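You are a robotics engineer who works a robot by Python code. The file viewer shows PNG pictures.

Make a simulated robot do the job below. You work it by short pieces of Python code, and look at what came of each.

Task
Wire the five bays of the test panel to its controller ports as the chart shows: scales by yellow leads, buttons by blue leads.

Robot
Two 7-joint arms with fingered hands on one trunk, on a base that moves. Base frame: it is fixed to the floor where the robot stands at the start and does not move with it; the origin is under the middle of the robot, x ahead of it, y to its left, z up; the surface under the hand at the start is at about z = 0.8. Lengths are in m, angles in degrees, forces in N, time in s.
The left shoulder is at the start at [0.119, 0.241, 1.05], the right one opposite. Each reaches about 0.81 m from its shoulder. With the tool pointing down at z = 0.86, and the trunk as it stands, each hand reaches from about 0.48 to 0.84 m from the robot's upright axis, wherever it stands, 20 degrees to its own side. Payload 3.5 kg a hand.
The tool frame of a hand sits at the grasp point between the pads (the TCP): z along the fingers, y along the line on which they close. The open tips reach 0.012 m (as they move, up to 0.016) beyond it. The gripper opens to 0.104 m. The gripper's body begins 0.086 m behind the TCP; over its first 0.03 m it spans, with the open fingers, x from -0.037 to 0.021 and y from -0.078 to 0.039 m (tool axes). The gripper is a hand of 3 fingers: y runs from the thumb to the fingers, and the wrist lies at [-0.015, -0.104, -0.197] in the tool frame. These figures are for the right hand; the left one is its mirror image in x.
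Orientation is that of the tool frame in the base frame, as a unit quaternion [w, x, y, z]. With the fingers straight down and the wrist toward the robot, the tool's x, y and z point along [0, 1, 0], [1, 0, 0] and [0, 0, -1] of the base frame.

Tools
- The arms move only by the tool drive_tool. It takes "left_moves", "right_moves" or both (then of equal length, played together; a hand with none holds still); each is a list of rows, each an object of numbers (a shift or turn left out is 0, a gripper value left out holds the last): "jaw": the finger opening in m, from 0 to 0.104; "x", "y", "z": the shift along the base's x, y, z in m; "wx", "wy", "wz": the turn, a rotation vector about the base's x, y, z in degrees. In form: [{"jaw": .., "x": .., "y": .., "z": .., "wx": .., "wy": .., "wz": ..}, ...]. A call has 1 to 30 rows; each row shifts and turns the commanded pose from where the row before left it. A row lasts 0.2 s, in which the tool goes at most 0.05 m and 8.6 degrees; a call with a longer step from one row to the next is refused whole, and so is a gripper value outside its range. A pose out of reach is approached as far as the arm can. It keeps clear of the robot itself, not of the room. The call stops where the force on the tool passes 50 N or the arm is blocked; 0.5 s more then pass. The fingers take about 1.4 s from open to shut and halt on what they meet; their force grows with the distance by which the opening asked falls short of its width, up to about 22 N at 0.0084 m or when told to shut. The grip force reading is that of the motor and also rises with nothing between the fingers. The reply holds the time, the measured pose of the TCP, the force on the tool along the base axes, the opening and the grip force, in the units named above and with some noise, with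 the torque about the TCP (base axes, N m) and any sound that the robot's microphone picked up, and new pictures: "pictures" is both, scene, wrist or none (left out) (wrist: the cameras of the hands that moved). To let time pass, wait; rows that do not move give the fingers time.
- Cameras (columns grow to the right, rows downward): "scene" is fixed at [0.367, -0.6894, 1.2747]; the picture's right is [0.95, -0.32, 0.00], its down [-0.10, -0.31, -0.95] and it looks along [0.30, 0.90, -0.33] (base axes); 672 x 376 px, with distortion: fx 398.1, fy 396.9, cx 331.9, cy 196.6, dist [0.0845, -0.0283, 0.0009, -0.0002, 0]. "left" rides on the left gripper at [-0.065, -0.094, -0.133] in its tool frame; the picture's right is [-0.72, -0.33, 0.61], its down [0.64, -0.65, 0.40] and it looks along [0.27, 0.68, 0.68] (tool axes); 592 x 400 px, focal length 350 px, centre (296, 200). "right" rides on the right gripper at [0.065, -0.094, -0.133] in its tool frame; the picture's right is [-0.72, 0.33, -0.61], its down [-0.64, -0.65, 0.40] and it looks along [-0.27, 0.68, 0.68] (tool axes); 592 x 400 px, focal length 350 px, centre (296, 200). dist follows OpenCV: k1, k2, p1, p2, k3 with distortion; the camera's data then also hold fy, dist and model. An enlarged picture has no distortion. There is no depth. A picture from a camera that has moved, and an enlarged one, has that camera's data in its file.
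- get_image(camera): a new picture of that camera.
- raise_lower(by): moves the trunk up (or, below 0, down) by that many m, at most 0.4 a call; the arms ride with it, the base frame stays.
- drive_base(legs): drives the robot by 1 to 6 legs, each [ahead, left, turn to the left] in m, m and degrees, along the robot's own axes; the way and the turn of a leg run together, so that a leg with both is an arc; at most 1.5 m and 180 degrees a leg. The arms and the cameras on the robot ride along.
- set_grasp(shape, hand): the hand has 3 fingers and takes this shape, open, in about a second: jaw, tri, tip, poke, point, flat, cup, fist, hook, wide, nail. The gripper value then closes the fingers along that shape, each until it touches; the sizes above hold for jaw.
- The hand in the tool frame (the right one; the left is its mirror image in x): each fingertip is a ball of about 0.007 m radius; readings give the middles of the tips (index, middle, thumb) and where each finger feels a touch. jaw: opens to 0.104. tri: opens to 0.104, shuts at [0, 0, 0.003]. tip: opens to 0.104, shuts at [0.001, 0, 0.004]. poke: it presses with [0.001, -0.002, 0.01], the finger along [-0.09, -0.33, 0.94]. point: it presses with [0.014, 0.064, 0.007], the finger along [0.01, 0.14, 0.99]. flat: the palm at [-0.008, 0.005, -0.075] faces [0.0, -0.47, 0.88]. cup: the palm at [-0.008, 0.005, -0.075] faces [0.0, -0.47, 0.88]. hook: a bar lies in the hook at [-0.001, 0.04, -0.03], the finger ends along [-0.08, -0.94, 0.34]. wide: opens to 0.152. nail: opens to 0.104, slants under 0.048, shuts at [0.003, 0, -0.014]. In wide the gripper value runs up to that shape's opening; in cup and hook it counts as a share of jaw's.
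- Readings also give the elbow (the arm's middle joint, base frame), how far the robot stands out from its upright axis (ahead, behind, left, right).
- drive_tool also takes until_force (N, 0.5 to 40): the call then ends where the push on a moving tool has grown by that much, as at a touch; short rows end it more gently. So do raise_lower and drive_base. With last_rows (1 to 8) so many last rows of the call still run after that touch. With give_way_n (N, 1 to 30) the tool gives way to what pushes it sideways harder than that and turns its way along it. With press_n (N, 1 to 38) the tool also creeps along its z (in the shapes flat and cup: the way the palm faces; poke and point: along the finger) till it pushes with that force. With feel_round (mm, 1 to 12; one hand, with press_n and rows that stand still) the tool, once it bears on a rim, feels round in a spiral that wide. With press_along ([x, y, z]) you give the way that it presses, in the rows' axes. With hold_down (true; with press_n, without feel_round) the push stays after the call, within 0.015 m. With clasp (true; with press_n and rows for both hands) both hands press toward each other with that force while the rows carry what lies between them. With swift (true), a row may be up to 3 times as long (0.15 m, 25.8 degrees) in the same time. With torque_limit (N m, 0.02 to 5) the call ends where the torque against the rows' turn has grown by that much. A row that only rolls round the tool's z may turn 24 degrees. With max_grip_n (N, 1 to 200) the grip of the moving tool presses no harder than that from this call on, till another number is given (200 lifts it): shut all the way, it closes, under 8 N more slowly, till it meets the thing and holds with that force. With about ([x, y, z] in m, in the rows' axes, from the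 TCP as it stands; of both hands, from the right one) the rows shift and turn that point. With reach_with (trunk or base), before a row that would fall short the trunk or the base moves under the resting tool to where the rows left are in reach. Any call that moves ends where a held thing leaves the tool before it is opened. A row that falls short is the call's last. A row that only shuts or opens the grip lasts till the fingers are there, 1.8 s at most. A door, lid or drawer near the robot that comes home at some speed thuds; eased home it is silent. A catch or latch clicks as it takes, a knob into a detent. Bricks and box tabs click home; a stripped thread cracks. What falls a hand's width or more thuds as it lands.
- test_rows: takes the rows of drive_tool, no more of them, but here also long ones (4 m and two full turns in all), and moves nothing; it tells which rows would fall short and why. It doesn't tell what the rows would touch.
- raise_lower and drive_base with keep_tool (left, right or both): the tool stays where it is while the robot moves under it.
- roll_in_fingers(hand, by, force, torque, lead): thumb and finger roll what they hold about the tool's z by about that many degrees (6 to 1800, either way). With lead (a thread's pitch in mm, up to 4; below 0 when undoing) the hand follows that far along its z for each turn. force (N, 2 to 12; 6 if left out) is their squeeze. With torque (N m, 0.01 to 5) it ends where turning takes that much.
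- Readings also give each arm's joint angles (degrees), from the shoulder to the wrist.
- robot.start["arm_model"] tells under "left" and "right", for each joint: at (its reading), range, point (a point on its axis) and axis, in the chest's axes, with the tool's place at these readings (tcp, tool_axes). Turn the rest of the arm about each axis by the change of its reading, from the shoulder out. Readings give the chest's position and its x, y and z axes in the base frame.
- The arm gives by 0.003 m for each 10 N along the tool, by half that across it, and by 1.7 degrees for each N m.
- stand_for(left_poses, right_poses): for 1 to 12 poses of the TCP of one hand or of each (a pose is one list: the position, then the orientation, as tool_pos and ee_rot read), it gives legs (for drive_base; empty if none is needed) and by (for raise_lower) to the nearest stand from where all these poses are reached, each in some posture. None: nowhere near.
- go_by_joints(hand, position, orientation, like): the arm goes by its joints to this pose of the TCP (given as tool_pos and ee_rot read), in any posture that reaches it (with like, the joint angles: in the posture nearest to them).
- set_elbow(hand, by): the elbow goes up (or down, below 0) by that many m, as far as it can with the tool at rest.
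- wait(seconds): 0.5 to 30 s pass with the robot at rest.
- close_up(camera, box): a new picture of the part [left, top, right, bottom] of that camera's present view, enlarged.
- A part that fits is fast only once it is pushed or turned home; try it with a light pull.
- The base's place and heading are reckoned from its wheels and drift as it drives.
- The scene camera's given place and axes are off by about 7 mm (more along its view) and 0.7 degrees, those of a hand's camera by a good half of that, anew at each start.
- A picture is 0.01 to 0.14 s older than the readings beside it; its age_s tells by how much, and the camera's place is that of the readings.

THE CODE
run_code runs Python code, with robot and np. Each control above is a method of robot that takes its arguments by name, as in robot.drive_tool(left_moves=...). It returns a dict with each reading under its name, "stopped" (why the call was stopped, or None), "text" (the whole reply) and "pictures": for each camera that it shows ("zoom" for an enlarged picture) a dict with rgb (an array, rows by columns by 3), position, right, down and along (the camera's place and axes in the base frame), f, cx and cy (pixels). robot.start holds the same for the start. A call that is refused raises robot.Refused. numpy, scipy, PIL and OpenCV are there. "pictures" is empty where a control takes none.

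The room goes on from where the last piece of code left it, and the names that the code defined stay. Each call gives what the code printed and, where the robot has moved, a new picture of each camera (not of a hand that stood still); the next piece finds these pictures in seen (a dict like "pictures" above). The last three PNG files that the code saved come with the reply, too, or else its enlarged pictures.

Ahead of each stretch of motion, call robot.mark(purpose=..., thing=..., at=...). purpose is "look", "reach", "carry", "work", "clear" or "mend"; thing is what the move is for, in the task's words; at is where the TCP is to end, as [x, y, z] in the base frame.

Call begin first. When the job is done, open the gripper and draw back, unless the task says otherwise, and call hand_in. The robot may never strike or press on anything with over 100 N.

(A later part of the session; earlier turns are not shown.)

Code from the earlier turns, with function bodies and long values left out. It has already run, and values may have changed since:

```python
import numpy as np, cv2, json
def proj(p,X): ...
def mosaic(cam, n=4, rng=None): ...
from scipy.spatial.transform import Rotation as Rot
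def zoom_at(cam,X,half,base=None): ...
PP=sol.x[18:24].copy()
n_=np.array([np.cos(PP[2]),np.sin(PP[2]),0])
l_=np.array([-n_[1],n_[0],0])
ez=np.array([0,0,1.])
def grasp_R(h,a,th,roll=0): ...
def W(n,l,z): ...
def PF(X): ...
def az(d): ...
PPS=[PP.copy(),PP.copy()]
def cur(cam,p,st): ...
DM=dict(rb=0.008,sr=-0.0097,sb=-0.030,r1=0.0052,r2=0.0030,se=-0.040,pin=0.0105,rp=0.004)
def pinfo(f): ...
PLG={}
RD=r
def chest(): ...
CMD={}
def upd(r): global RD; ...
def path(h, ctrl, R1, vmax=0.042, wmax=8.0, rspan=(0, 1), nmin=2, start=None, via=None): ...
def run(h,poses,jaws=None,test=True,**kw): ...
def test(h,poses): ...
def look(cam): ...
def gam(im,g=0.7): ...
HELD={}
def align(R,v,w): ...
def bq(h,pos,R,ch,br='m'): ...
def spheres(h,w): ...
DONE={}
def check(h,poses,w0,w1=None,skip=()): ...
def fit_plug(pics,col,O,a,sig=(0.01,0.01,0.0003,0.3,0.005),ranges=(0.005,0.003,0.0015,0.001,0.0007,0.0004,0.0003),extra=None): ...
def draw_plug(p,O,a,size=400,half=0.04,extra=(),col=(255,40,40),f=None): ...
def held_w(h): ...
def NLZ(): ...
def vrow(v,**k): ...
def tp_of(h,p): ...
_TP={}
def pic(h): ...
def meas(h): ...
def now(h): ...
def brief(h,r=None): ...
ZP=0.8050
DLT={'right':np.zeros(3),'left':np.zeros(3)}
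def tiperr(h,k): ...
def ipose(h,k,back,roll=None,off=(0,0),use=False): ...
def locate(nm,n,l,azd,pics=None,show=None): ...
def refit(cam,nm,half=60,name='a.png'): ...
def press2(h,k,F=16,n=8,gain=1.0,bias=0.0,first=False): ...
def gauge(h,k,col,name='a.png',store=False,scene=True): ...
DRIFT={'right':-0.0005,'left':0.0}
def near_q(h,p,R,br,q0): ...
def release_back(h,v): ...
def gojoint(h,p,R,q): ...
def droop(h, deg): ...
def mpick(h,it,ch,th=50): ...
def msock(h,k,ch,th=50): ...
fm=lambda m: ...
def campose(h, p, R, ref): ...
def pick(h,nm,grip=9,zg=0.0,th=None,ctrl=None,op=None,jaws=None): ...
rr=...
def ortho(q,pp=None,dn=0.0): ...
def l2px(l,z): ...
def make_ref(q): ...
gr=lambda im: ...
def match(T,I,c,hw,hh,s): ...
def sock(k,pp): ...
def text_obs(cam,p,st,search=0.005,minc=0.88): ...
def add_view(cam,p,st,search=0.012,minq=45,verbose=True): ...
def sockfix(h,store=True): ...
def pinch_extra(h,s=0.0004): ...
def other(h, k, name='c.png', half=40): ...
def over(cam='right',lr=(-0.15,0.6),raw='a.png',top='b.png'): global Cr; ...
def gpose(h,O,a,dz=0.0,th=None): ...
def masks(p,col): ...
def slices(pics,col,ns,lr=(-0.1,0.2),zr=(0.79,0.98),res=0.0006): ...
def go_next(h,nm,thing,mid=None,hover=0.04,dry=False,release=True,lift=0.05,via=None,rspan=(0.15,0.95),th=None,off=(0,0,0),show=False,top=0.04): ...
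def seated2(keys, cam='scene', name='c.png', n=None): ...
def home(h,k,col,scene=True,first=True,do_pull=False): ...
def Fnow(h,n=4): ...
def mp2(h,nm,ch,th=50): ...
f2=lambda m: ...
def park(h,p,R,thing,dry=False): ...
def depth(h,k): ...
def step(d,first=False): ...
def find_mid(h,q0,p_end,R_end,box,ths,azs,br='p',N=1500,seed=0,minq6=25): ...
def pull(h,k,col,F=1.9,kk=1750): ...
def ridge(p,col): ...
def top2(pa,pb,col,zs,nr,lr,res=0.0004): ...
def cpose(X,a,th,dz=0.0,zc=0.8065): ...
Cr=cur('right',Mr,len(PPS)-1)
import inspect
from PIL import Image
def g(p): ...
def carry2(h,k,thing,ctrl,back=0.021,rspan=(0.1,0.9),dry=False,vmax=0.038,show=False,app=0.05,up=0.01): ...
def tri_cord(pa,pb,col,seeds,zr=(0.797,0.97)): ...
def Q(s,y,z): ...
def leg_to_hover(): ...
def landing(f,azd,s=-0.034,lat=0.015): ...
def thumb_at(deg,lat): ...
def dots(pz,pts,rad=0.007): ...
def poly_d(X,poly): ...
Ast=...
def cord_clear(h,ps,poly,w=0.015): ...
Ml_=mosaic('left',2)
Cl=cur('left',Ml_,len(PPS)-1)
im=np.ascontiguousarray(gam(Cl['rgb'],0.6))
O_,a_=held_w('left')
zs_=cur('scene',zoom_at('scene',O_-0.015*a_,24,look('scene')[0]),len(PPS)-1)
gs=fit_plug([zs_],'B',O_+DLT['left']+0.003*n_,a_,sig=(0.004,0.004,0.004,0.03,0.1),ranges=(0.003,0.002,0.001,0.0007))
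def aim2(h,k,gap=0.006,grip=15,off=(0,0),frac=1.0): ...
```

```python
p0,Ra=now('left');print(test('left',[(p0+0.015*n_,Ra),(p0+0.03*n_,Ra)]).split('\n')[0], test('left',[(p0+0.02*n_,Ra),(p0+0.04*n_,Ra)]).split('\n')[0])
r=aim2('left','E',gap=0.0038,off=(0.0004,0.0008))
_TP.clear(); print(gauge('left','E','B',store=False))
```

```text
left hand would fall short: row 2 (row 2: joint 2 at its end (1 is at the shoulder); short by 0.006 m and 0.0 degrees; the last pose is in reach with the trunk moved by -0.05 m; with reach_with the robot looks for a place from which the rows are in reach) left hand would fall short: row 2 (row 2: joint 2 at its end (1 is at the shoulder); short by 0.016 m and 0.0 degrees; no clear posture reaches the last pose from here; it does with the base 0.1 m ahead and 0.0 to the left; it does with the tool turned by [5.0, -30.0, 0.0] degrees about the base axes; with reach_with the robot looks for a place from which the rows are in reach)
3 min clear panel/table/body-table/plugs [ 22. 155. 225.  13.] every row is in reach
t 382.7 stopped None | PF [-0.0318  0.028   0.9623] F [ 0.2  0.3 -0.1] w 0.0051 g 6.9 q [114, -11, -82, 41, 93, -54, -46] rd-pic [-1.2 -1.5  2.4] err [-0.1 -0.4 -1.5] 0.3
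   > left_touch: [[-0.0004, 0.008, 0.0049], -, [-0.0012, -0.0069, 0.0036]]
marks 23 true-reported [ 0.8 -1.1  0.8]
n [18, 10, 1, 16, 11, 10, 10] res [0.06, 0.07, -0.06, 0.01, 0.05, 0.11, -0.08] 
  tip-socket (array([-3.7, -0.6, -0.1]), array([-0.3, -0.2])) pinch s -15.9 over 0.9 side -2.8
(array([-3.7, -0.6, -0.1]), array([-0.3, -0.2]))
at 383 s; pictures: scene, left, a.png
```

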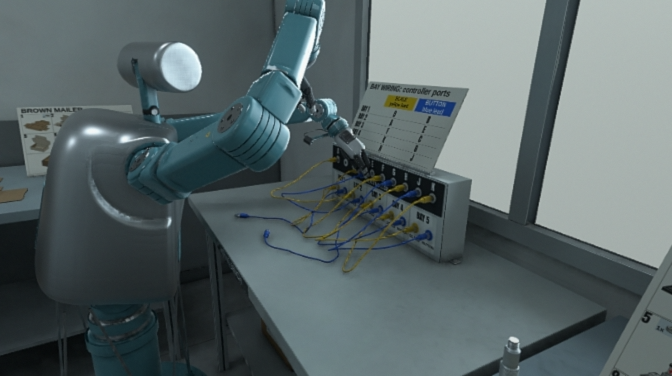

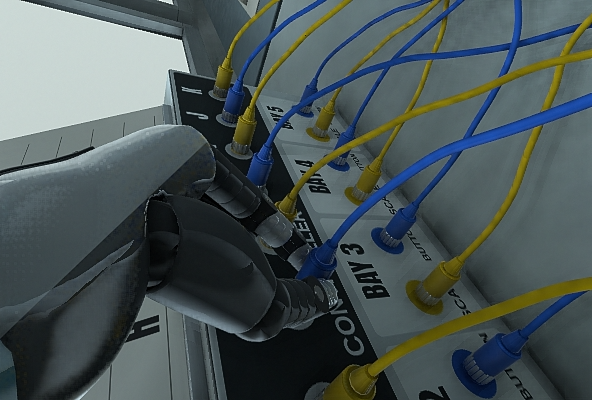

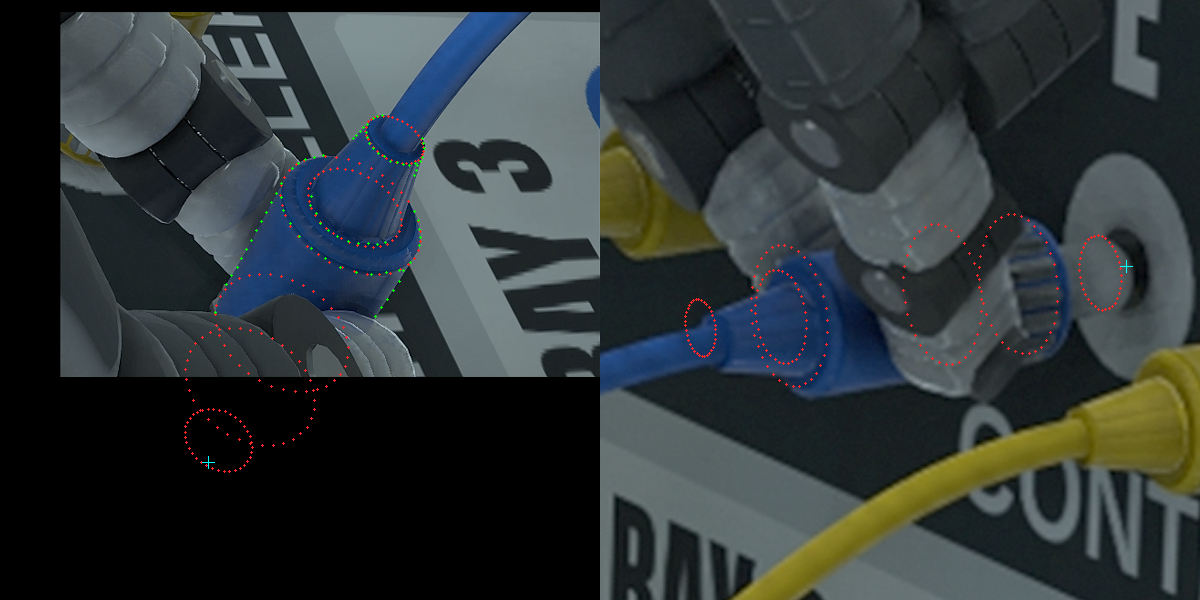

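```python
p0,Ra=now('left');print(PF(p0).round(4))
M_=p0+Ra@np.array([0,0,0.0037])
for dpitch in (0,3,6,10):
    Rr=Rot.from_rotvec(-l_*np.radians(dpitch)).as_matrix();R1=Rr@Ra;pb=M_+Rr@(p0-M_)
    th_=np.degrees(np.arcsin(R1[:,2]@n_))
    rows_=[(M_+Rot.from_rotvec(-l_*np.radians(dpitch/2)).as_matrix()@(p0-M_)+0.003*n_,Rot.from_rotvec(-l_*np.radians(dpitch/2)).as_matrix()@Ra)]+[(pb+d*n_,R1) for d in np.arange(0.006,0.05,0.003)]
    t=test('left',rows_).split('\n')[0];print(dpitch,round(th_,1),t[:150], bq('left',pb+0.02*n_,R1,chest(),'m')[:2])
```

```text
[-0.0318  0.028   0.9623]
0 29.3 left hand would fall short: row 10, 15 (row 10: joint 2 at its end (1 is at the shoulder); short by 0.004 m and 0.0 degrees; no clear posture reaches  (5, [117, -18, -90, 25, 108, -53, -58])
3 32.3 left hand would fall short: row 13, 16 (row 13: joint 2 at its end (1 is at the shoulder); short by 0.004 m and 0.0 degrees; the last pose is in reach (9, [117, -13, -90, 36, 102, -49, -52])
6 35.3 every row is in reach (12, [116, -10, -90, 43, 96, -46, -47])
10 39.3 every row is in reach (15, [116, -8, -90, 50, 88, -44, -40])
at 383 s; pictures: scene
```

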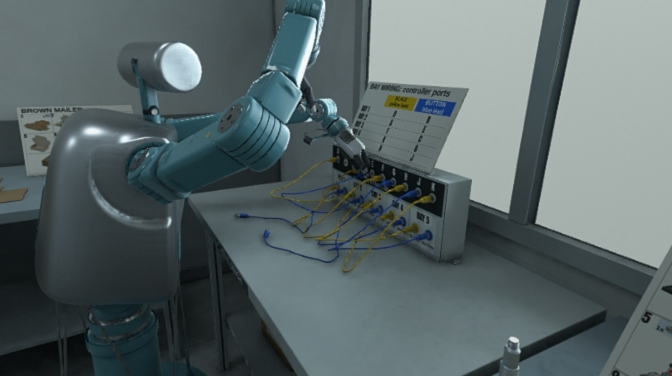

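```python
h='left';k='E'
e,_=tiperr(h,k);e=np.array(e)/1e3+np.array([0.0012,-0.0004,-0.0007]);robot.mark(purpose='work',thing='plug into socket E',at=ipose(h,k,0)[0].tolist())
c=-0.8*(e[1]*l_+e[2]*ez)+DRIFT[h]*l_;gap=-e[0];first=max(0.0003,gap-0.0012);rest=gap+0.0058-first;m=max(2,int(np.ceil(rest/0.002)))
rows=[vrow(c+first*n_)]+[vrow(rest/m*n_) for i in range(m)]
r=upd(robot.drive_tool(left_moves=rows,until_force=4.5));CMD.pop(h,None);brief(h)
_TP.clear();print(gauge(h,k,'B'))
```

```text
t 384.4 stopped None | PF [-0.0246  0.0284  0.9641] F [-3.8  0.4 -0.2] w 0.0065 g 15.0 q [114, -13, -81, 36, 94, -55, -50] rd-pic [-0.9 -2.1  1.2] 
   > left_touch: [[-0.0013, 0.0079, 0.0037], -, [-0.0029, -0.0078, 0.0029]]
marks 24 true-reported [ 0.5 -1.2  0.8]
n [19, 9, 0, 16, 11, 11, 10] res [0.03, 0.08, None, 0.03, 0.06, 0.05, -0.04] 
  tip-socket (array([2. , 1.1, 0.6]), array([ 3.1, -2.2])) pinch s -15.7 over 1.5 side -2.9
(array([2. , 1.1, 0.6]), array([ 3.1, -2.2]))
at 384 s; pictures: scene, left, a.png
```

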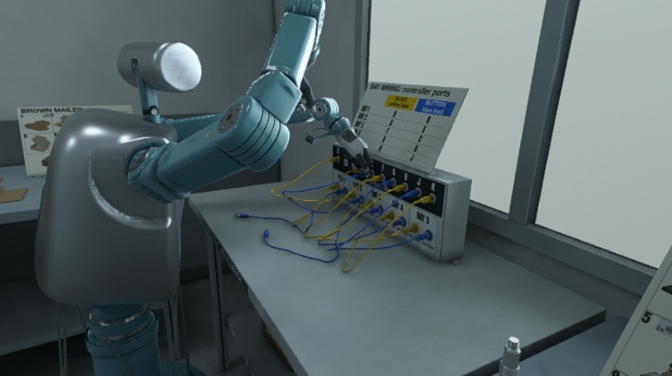

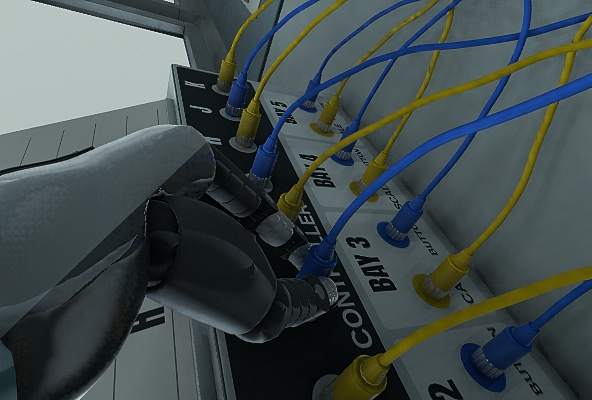

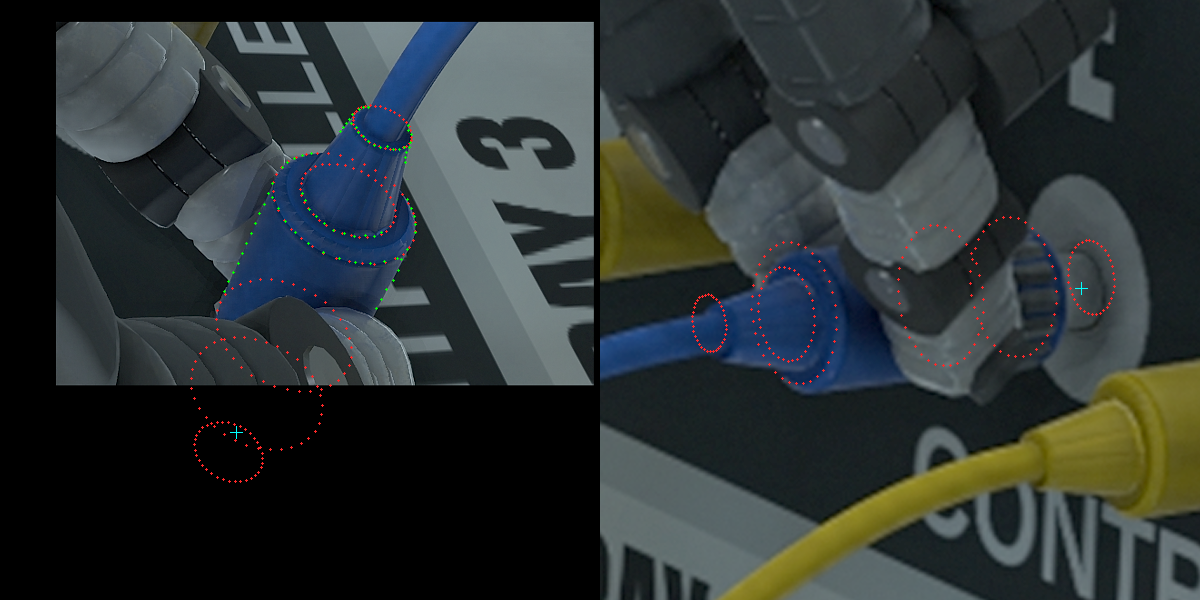

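```python
c=0.0017*l_-0.0005*ez;w=-l_*3.0
rows=[dict(vrow(c/2),wx=float(w[0]/2),wy=float(w[1]/2),wz=0.0) for i in range(2)]+[dict() for i in range(6)];rows[0]['jaw']=0.0
r=upd(robot.drive_tool(left_moves=rows,max_grip_n=20,press_n=16,press_along=n_.tolist()));brief(h);print(r['left_fingertips'])
_TP.clear();print(gauge(h,k,'B'))
```

```text
t 386.2 stopped None | PF [-0.02    0.0263  0.9647] F [-16.7   0.9  -1. ] w 0.0059 g 19.9 q [114, -13, -82, 38, 92, -52, -50] rd-pic [ 0.5 -1.9 -0. ] 
   > left_touch: [[-0.0009, 0.0074, 0.0041], -, [-0.0028, -0.0072, 0.0028]]
[[-0.0016, 0.0075, 0.0036], [0.009, -0.0022, -0.0589], [-0.0035, -0.0114, 0.0017]]
marks 27 true-reported [ 0.6  0.1 -0. ]
n [19, 10, 0, 16, 11, 9, 11] res [0.08, 0.02, None, 0.07, 0.07, 0.03, -0.05] 
  tip-socket (array([5.1, 1.5, 0.7]), array([ 5.5, -1.3])) pinch s -14.6 over 1.7 side -3.3
(array([5.1, 1.5, 0.7]), array([ 5.5, -1.3]))
at 386 s; pictures: scene, left, a.png
```

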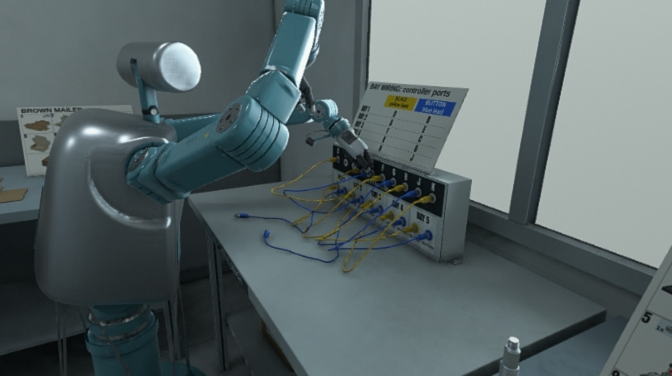

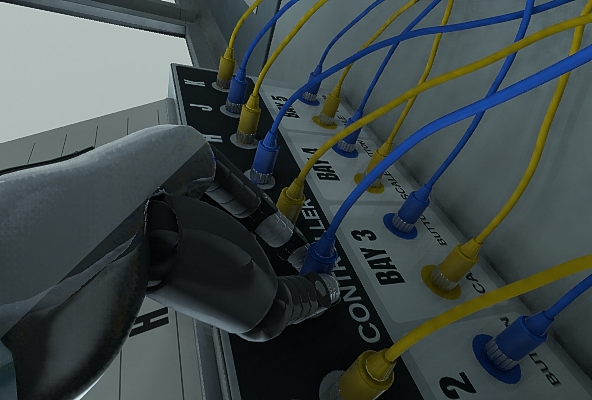

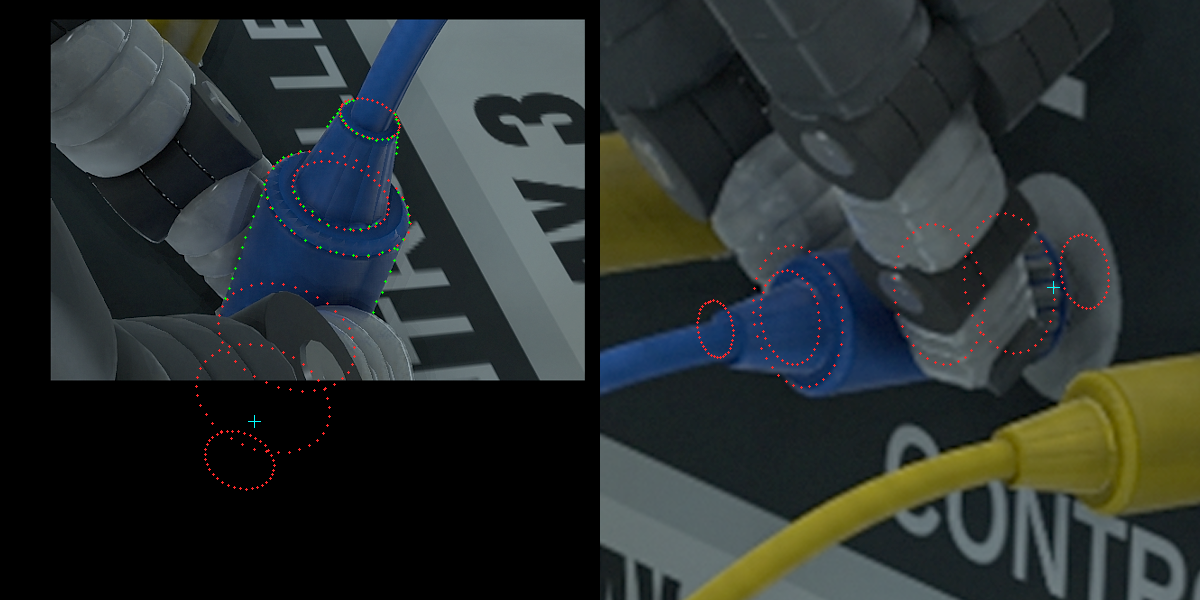

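```python
r=press2(h,k,F=16,gain=1.2);_TP.clear();print(gauge(h,k,'B'))
```

```text
t 388.2 stopped None | PF [-0.0156  0.0283  0.9622] F [-15.4  -0.3  -2.9] w 0.0059 g 20.0 q [114, -13, -81, 36, 93, -53, -51] rd-pic [-1.4 -0.8  2. ] 
   > left_touch: [[-0.0006, 0.0081, 0.0043], -, [-0.0007, -0.007, 0.0016]]
   > heard: snap
[[-0.0016, 0.0075, 0.0036], [0.009, -0.0022, -0.0589], [-0.0008, -0.0108, 0.0016]]
marks 28 true-reported [-0.1 -0.1  1.8]
n [19, 9, 1, 16, 11, 11, 9] res [0.06, 0.11, 0.08, 0.06, 0.05, 0.04, -0.09] 
  tip-socket (array([9.8, 1.3, 0.7]), array([ 1. , -0.4])) pinch s -14.6 over 2.2 side -3.0
(array([9.8, 1.3, 0.7]), array([ 1. , -0.4]))
at 388 s; pictures: scene, left, a.png
```

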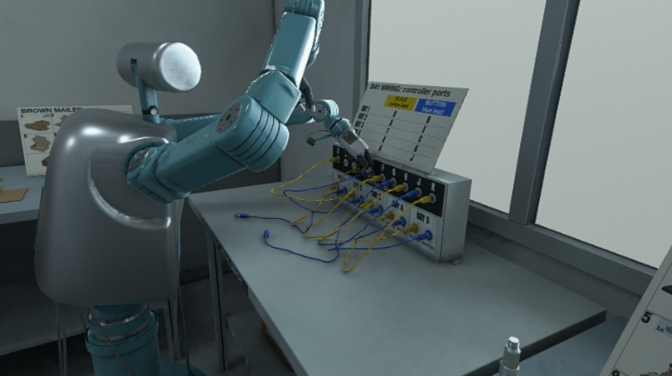

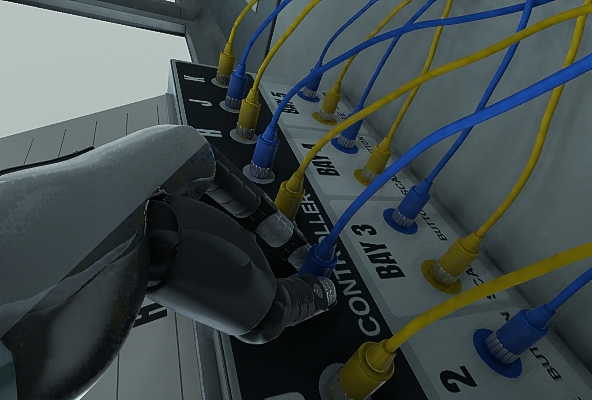

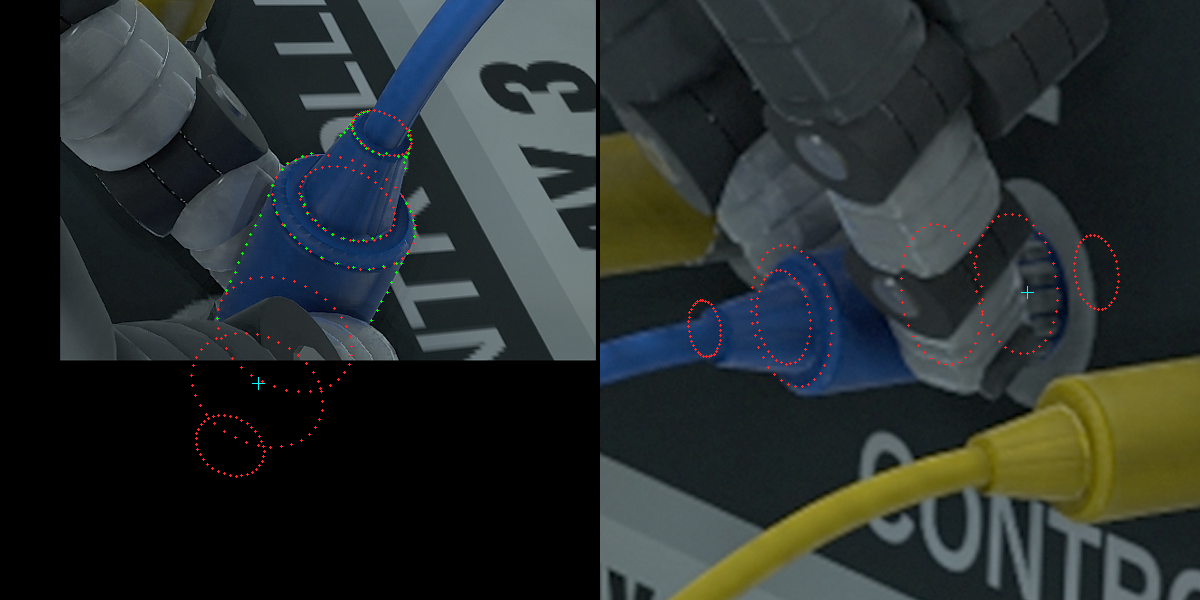

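```python
DONE['E']='Be2'; print(pull('left','E','B',kk=2400))
```

```text
pull: back 7.2 mm, mean force [-2.4 -2.  -1.8] []
pull: back 2.1 mm, mean force [-0.8 -2.3 -2.5] []
marks 28 true-reported [-0.1 -0.7 -0.2]
n [19, 10, 1, 16, 9, 11, 9] res [0.11, 0.07, 0.18, 0.1, 0.06, 0.06, -0.09] 
  tip-socket (array([9.4, 1.3, 0.8]), array([-1. , -0.5])) pinch s -15.8 over 1.5 side -3.1
(array([9.4, 1.3, 0.8]), array([-1. , -0.5]))
at 390 s; pictures: scene, a.png
```

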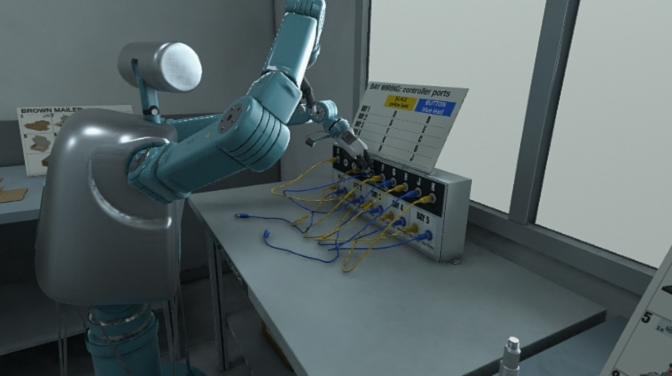

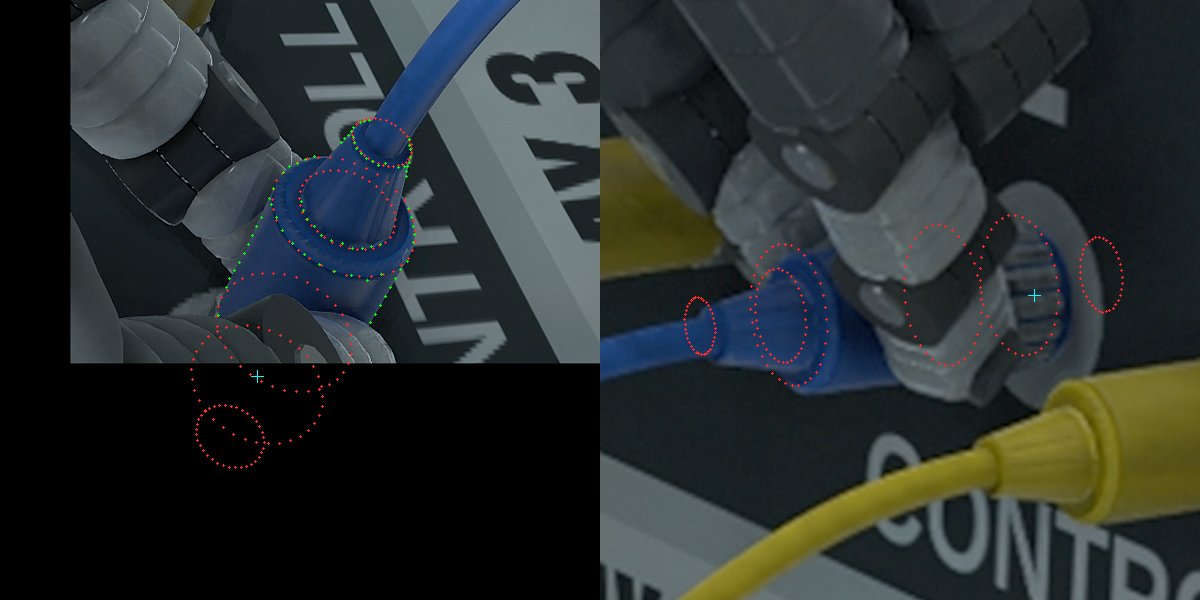

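```python
r=upd(robot.drive_tool(left_moves=[vrow(-0.0014*n_-0.0005*l_-0.0005*ez),dict(),dict()]));CMD.pop('left',None)
print((np.array(r['left_mean force'])@NLZ()).round(1),[x for x in r['text'].split('\n') if 'heard' in x])
_TP.clear();print(gauge(h,k,'B'))
park('left',W(-0.26,0.425,1.18),grasp_R('left',az(-8),25),'plug in port E',dry=True)
```

```text
[ 1.  -3.2 -1.8] []
marks 28 true-reported [-0.  -0.6 -0.2]
n [19, 10, 1, 16, 10, 11, 9] res [0.1, 0.03, 0.19, 0.05, 0.11, 0.07, -0.06] 
  tip-socket (array([9.4, 1.2, 0.9]), array([-1.5, -0.1])) pinch s -15.9 over 1.4 side -3.1
(array([9.4, 1.2, 0.9]), array([-1.5, -0.1]))
15 min clear panel/table/body-table/plugs [ 41. 199. 267.  31.] every row is in reach
at 391 s; pictures: scene, a.png
```

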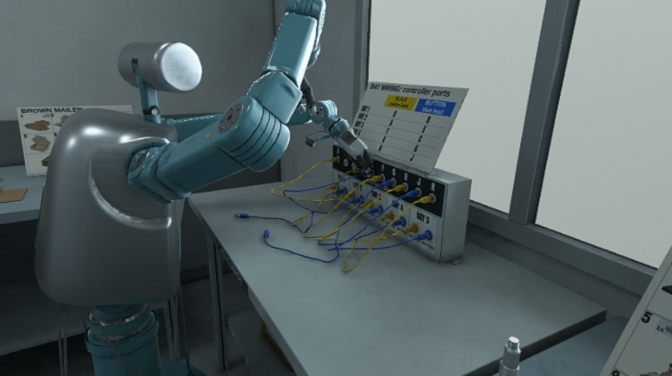

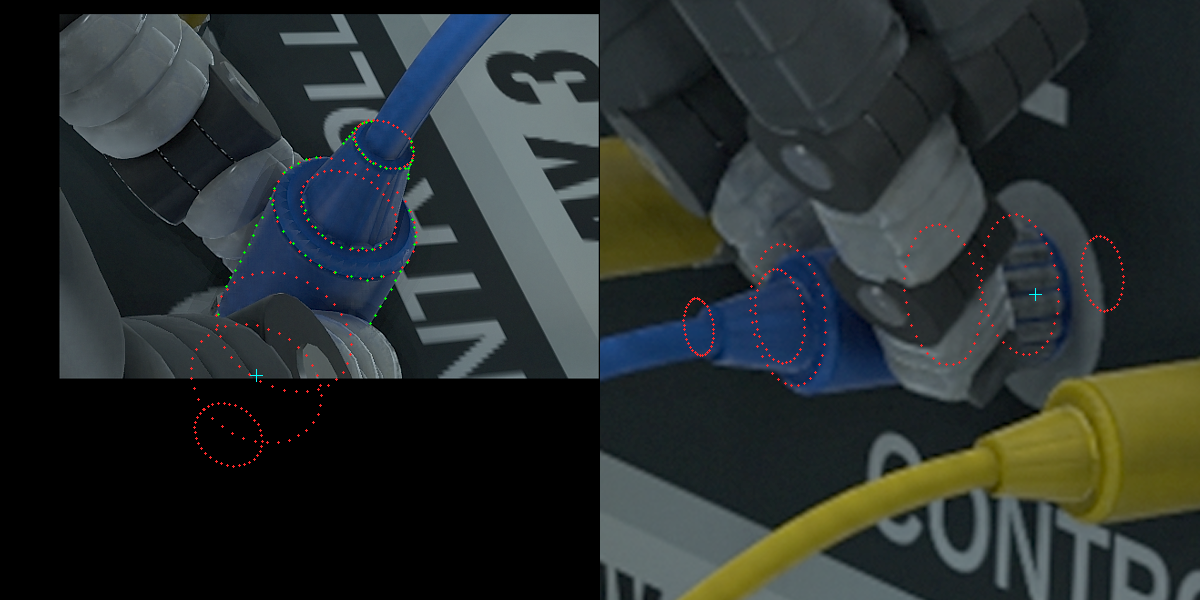

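```python
over('right',raw=None,top='b.png')
zr_=cur('right',zoom_at('right',W(-0.339,0.248,ZP),35,pic('right')),len(PPS)-1)
i1=locate('Bc2',-0.339,0.248,140,pics=[zr_]);Image.fromarray(i1).save('a.png')
h='left'
for th in (50,46,42,38):
    ps=go_next(h,'Bc2','x',mid=[W(-0.16,0.14,1.04),W(-0.30,0.25,1.0)],lift=0.05,hover=0.035,th=th,dry=True,rspan=(0.1,0.9))
    p,R=gpose(h,PLG['Bc2']['O'],PLG['Bc2']['a'],0,th)
    print('   ',th,test(h,ps+[(p,R)]).split('\n')[0][:260],bq(h,p,R,chest(),'m')[:3])
```

```text
Bc2 O [-0.3515  0.2589  0.805 ] az 139.9 pitch -0.0 n [22, 10, 11, 8, 0, 0, 0] res [0.05, 0.04, 0.03, 0.07, None, None, None] sd [0.3 0.3 0.3 0.8 0.2]
23 min clear panel/table/body-table/plugs [44. 35. 63. 15.] every row is in reach
    50 every row is in reach (2, [124, -20, -128, 85, 121, -109, 121], [-0.32, 0.3, 1.11])
23 min clear panel/table/body-table/plugs [44. 35. 74. 15.] every row is in reach
    46 every row is in reach (5, [123, -17, -124, 89, 118, -109, 127], [-0.31, 0.31, 1.11])
23 min clear panel/table/body-table/plugs [44. 35. 84. 15.] every row is in reach
    42 every row is in reach (7, [125, -15, -123, 92, 117, -107, 130], [-0.31, 0.32, 1.12])
23 min clear panel/table/body-table/plugs [44. 35. 94. 15.] every row is in reach
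    38 every row is in reach (8, [126, -14, -122, 96, 116, -104, 134], [-0.31, 0.32, 1.13])
at 391 s; pictures: scene, b.png, a.png
```

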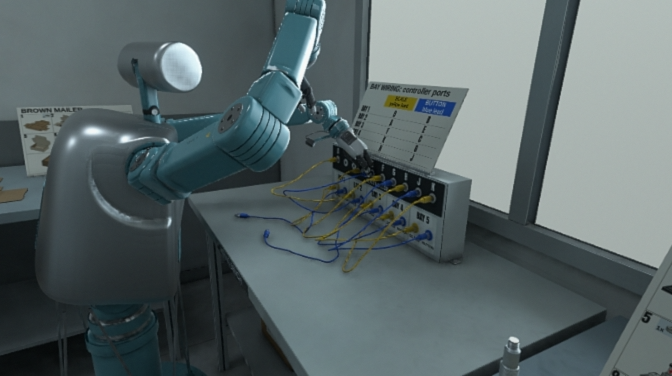

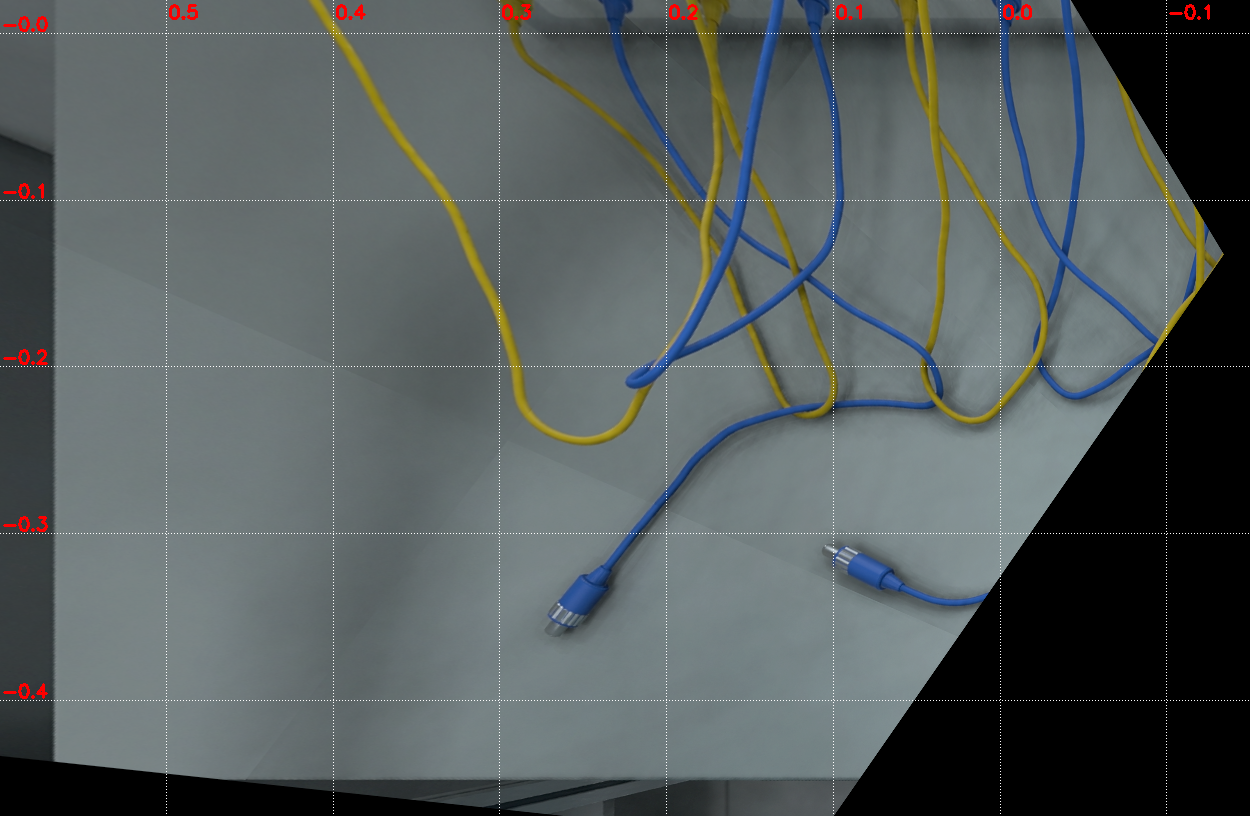

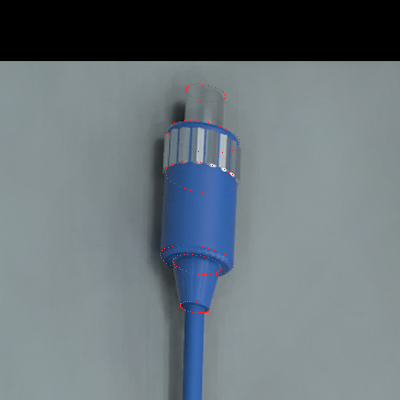

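```python
Est=[W(*x) for x in [(-0.04,0.026,0.958),(-0.075,0.04,0.94),(-0.16,0.12,0.87),(-0.225,0.195,0.83)]]
mid=[W(-0.17,0.13,1.03),W(-0.31,0.25,0.99)]
ps=go_next(h,'Bc2','x',mid=mid,lift=0.05,hover=0.035,th=48,dry=True,rspan=(0.1,0.9))
pr_,Rr_=meas('right');Ar=spheres('right',0.026);Xr=Ar[:,:3]@Rr_.T+pr_
Al=spheres('left',0.026);dd=[]
for p_,R_ in ps:
    Xl=Al[:,:3]@R_.T+p_;dd.append(round((np.linalg.norm(Xl[:,None]-Xr[None],axis=2)-Al[:,3][:,None]-Ar[:,3][None]).min()*1e3))
print(dd);ce=cord_clear(h,ps,Est,0.026);ca=cord_clear(h,ps,Ast,0.026);print(ce);print(ca)
print(PF(np.array([x[0]+x[1]@np.array([-0.015*-1,-0.104,-0.197]) for x in ps])).round(2)[::3])
if min(dd)>50 and min(ce[2:])>15:
    r=go_next(h,'Bc2','free plug of the blue lead of bay 1 button',mid=mid,lift=0.05,hover=0.035,th=48,rspan=(0.1,0.9))
    refit('left','Bc2',half=80)
```

```text
23 min clear panel/table/body-table/plugs [45. 35. 69. 13.] every row is in reach
[163, 148, 132, 119, 107, 98, 91, 85, 81, 79, 77, 75, 75, 75, 76, 79, 84, 92, 100, 112, 127, 147, 159]
[14, 24, 39, 52, 63, 75, 84, 93, 101, 107, 112, 117, 118, 118, 116, 114, 110, 106, 100, 95, 91, 74, 63]
[161, 156, 153, 151, 148, 146, 146, 149, 148, 147, 147, 148, 149, 142, 137, 132, 127, 121, 114, 106, 98, 88, 77]
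[[-0.13  0.14  1.15]
 [-0.22  0.14  1.18]
 [-0.28  0.12  1.18]
 [-0.33  0.1   1.17]
 [-0.35  0.08  1.14]
 [-0.35  0.07  1.11]
 [-0.32  0.07  1.06]
 [-0.3   0.08  1.  ]]
23 min clear panel/table/body-table/plugs [45. 35. 69. 13.] every row is in reach
opened 0.0271 None None
t 397.4 stopped None | PF [-0.338   0.2454  0.8423] F [0.4 0.3 0. ] w 0.0269 g 0.0 q [126, -15, -120, 89, 120, -115, 126] rd-pic [-0.9 -1.2  1.6] err [-1.7  1.2 -1.3] 0.3
Bc2 O [-0.3533  0.2634  0.8049] az 140.6 pitch 0.5 n [20, 10, 10, 16, 8, 8, 11] res [0.02, 0.01, 0.0, 0.0, -0.15, 0.04, 0.0] sd [0.5 0.3 0.3 0.3 0.2] moved [-1.8  4.5 -0.1]
at 397 s; pictures: scene, left, a.png
```

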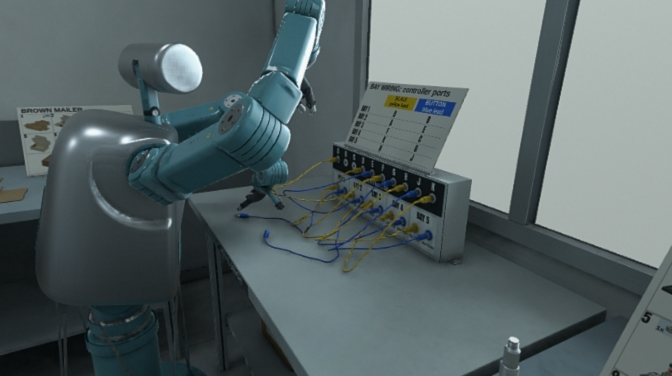

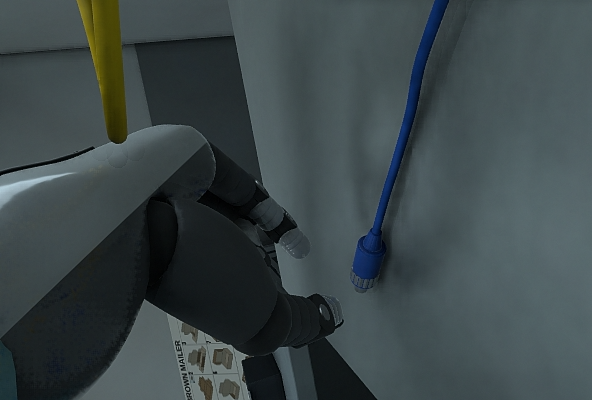

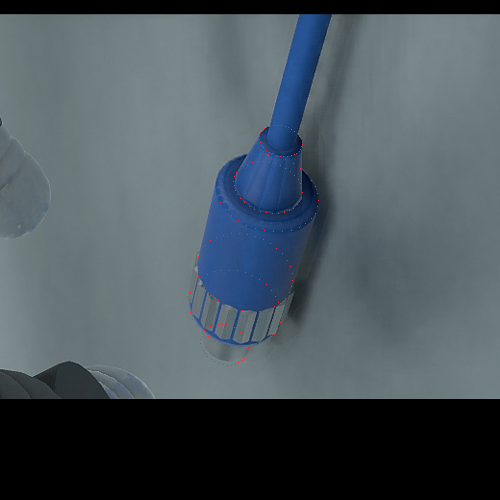

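```python
over('right',raw='c.png',top='b.png')
Ms_=mosaic('scene',6,rng=[200,120,440,290]);Cs=cur('scene',Ms_,0)
u_,v_=proj(Cs,W(-0.2,0.2,0.85));Image.fromarray(gam(Cs['rgb'][int(v_-330):int(v_+330),int(u_-420):int(u_+720)],0.8)).save('a.png')
```

```text
at 397 s; pictures: c.png, b.png, a.png
```

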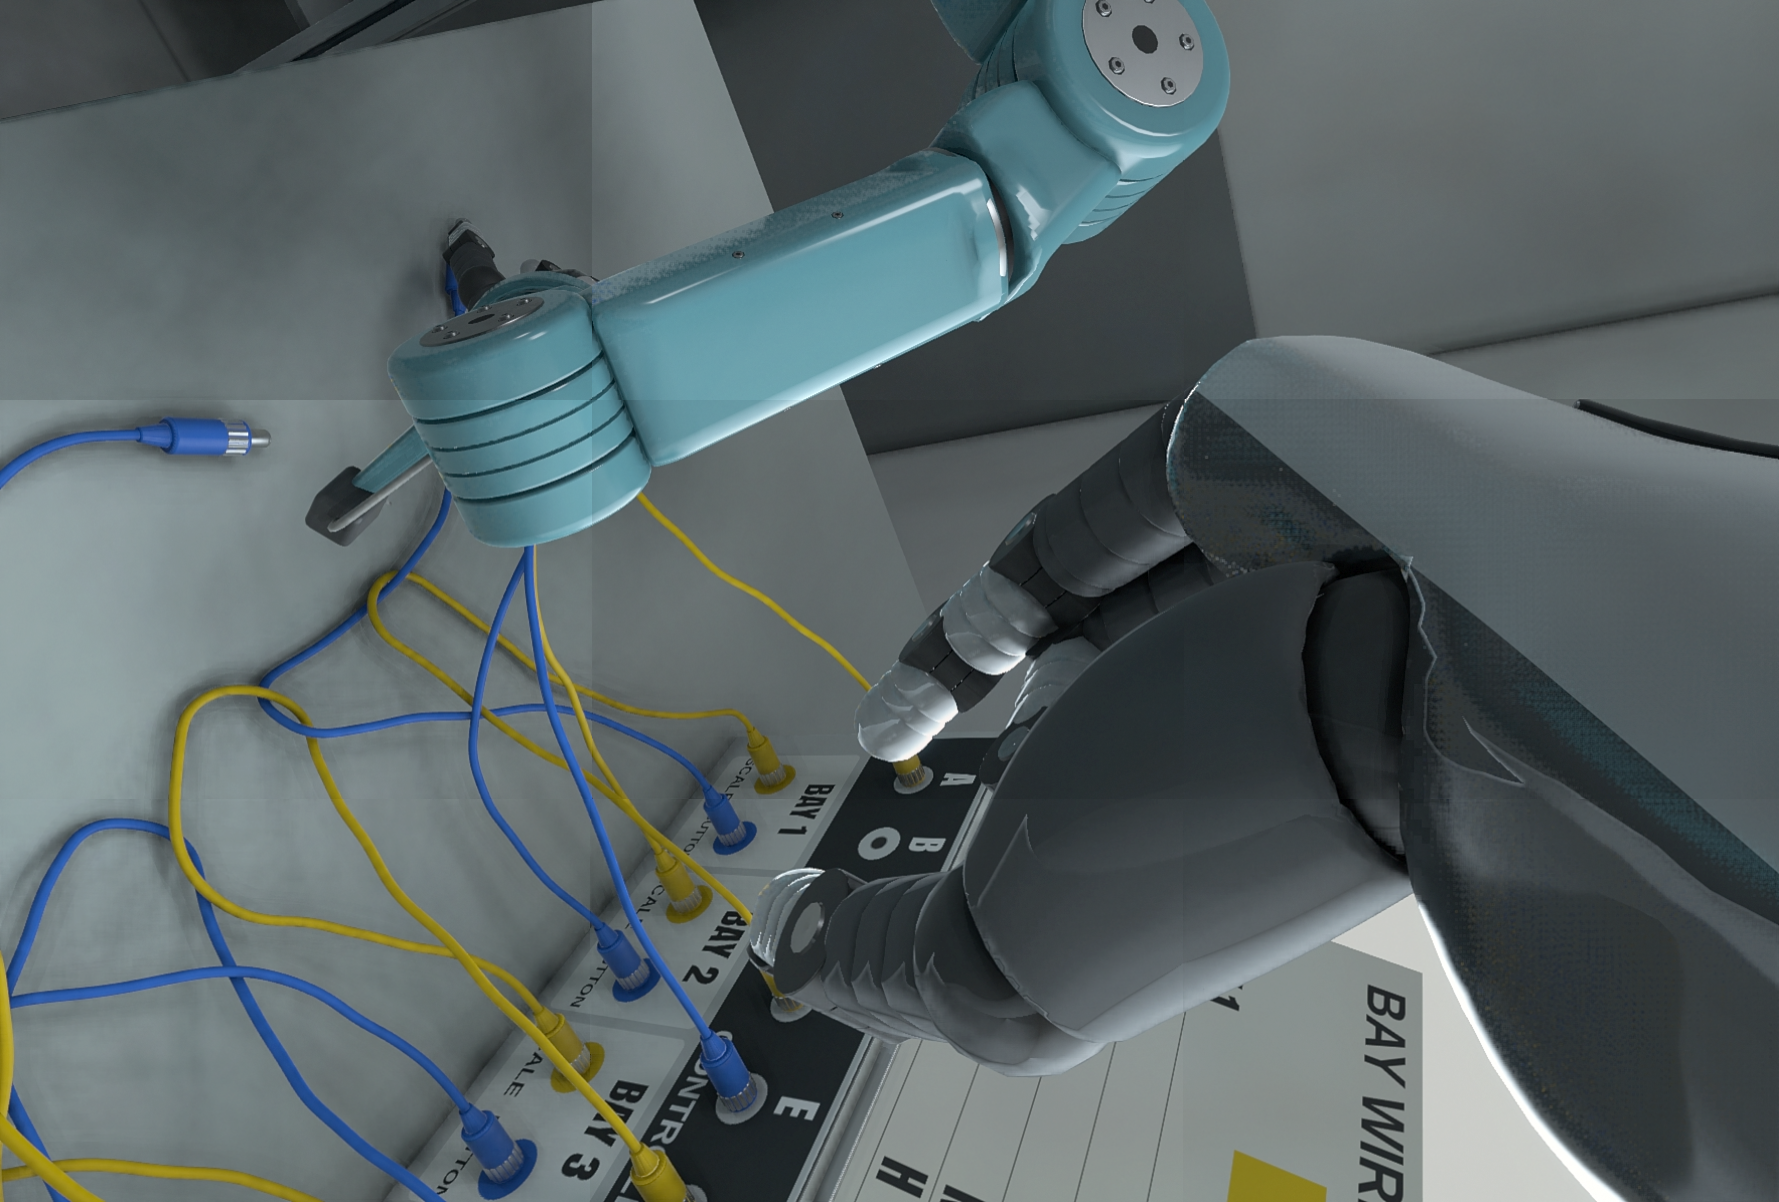

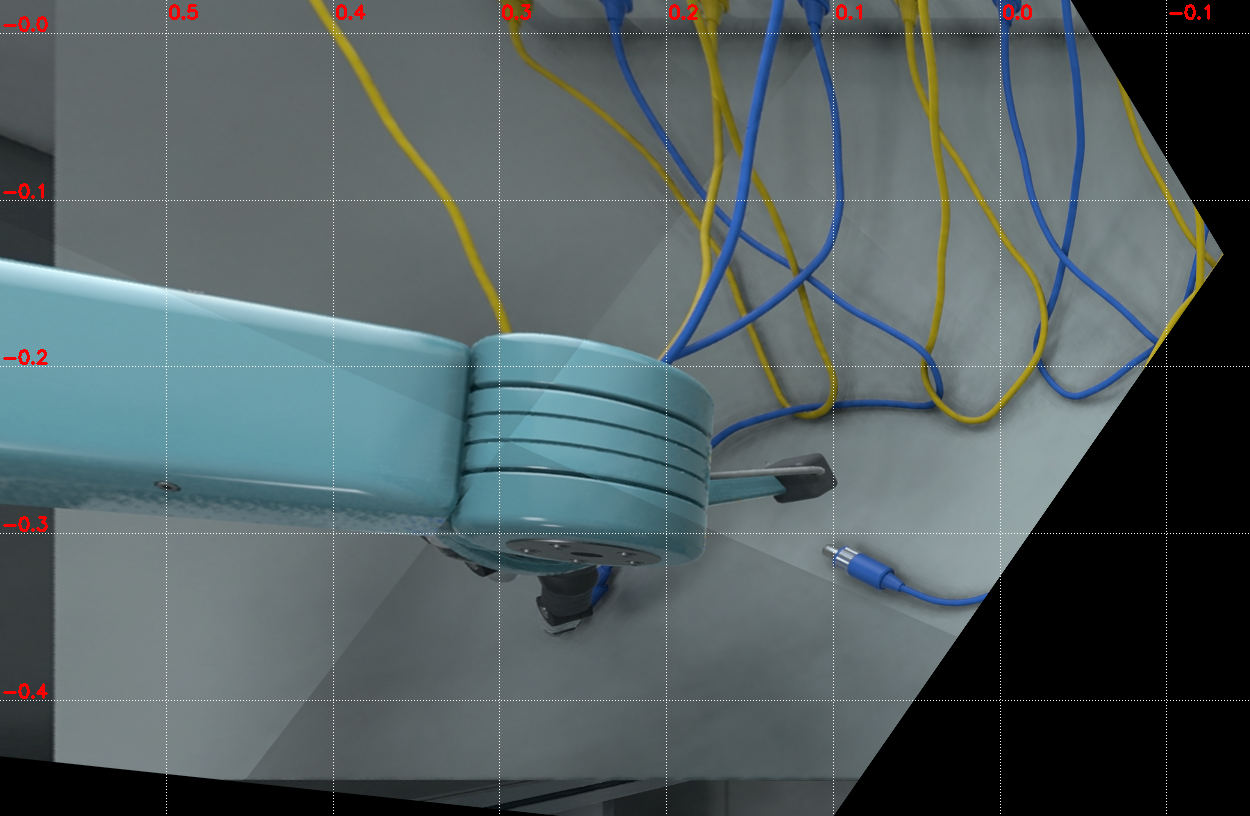

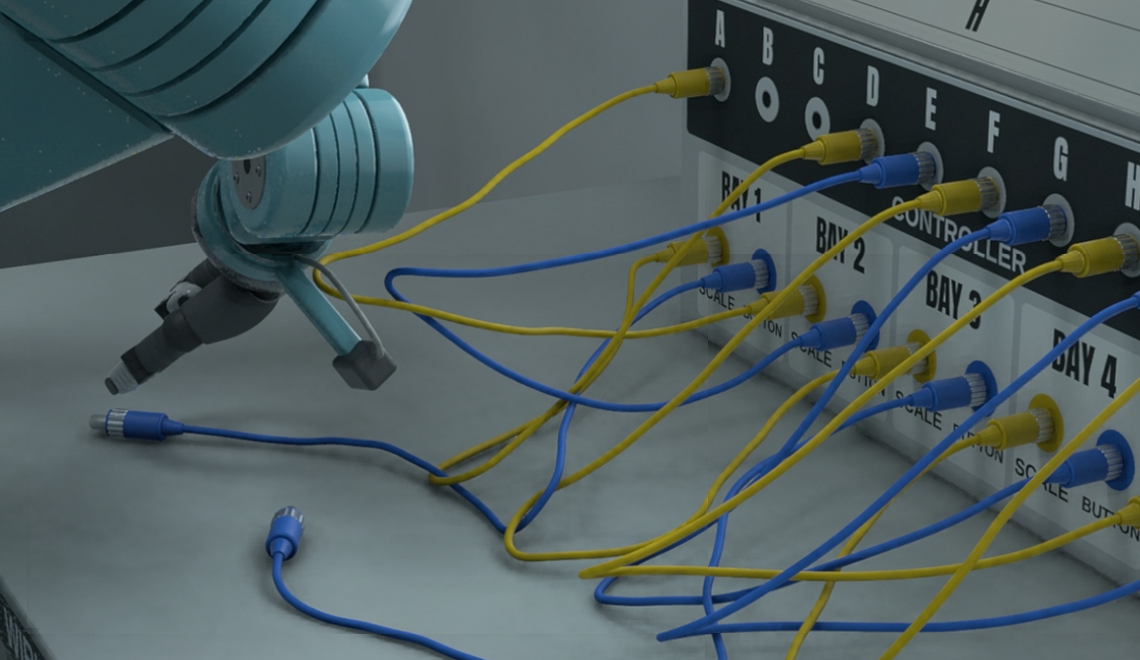

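```python
x0,y0=int(u_-420),int(v_-330)
def ray_(p,u,v):
    d=p['along']+p['right']*(u-p['cx'])/p['f']+p['down']*(v-p['cy'])/p['f'];return p['position'],d/np.linalg.norm(d)
def tri2(r1,r2):
    A_=np.stack([r1[1],-r2[1]],1);s=np.linalg.lstsq(A_,r2[0]-r1[0],rcond=None)[0];P1=r1[0]+s[0]*r1[1];P2=r2[0]+s[1]*r2[1];return PF((P1+P2)/2).round(3),round(np.linalg.norm(P1-P2)*1e3,1)
def tray(n,l):
    d=W(n,l,0.805)-Cr['position'];return Cr['position'],d/np.linalg.norm(d)
print('link',tri2(ray_(Cs,x0+386,y0+280),tray(-0.211,0.222)))
print('Y5 bend',tri2(ray_(Cs,x0+316,y0+277),tray(-0.245,0.25)))
f=PLG['Bc2'];p,R=gpose('left',f['O'],f['a'],0,48);ps=path('left',[p+[0,0,0.02],p],R,vmax=0.018,rspan=(0,0.6))
t=test('left',ps).split('\n')[0];print(t,check('left',ps,0.026))
if 'every row' in t: pick('left','Bc2',grip=16,th=48)
```

```text
link (array([-0.244,  0.136,  0.903]), np.float64(1.0))
Y5 bend (array([-0.271,  0.16 ,  0.902]), np.float64(2.3))
every row is in reach min clear panel/table/body-table/plugs [241.   0.  34. 183.]
t 398.7 stopped None | PF [-0.3368  0.2479  0.8079] F [-0.1 -0.1  1.1] w 0.0269 g 0.1 q [119, -15, -121, 88, 115, -114, 127] rd-pic [-1.8  0.6  2.4] err [ 1.2 -1.1 -0.4] 0.1
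   > left_touch: [[-0.0031, 0.022, 0.012], -, [-0.0029, -0.0241, 0.0121]]
short of aim [-1.2  1.1  0.4]
t 399.9 stopped None | PF [-0.3363  0.2483  0.8083] F [0.6 0.9 3.6] w 0.0089 g 16.1 q [119, -15, -121, 88, 115, -115, 127] rd-pic [-1.  -0.4  2. ] 
   > left_touch: [[-0.0009, 0.0107, 0.0068], -, [0.0008, -0.0069, 0.0035]]
[[-0.0003, 0.0127, 0.0043], [0.009, -0.0048, -0.0482], [0.0001, -0.0116, 0.0028]]
O [-0.351   0.2632  0.8037] az 142.1 pitch -0.1 n [21, 10, 0, 16, 7, 10, 10] res [0.05, 0.07, None, 0.0, -0.14, 0.04, 0.0] sd [0.4 0.3 0.1 0.5 0.3] 
 pinch s -18.2 over 2.1 side -2.1
at 400 s; pictures: scene, left, a.png
```

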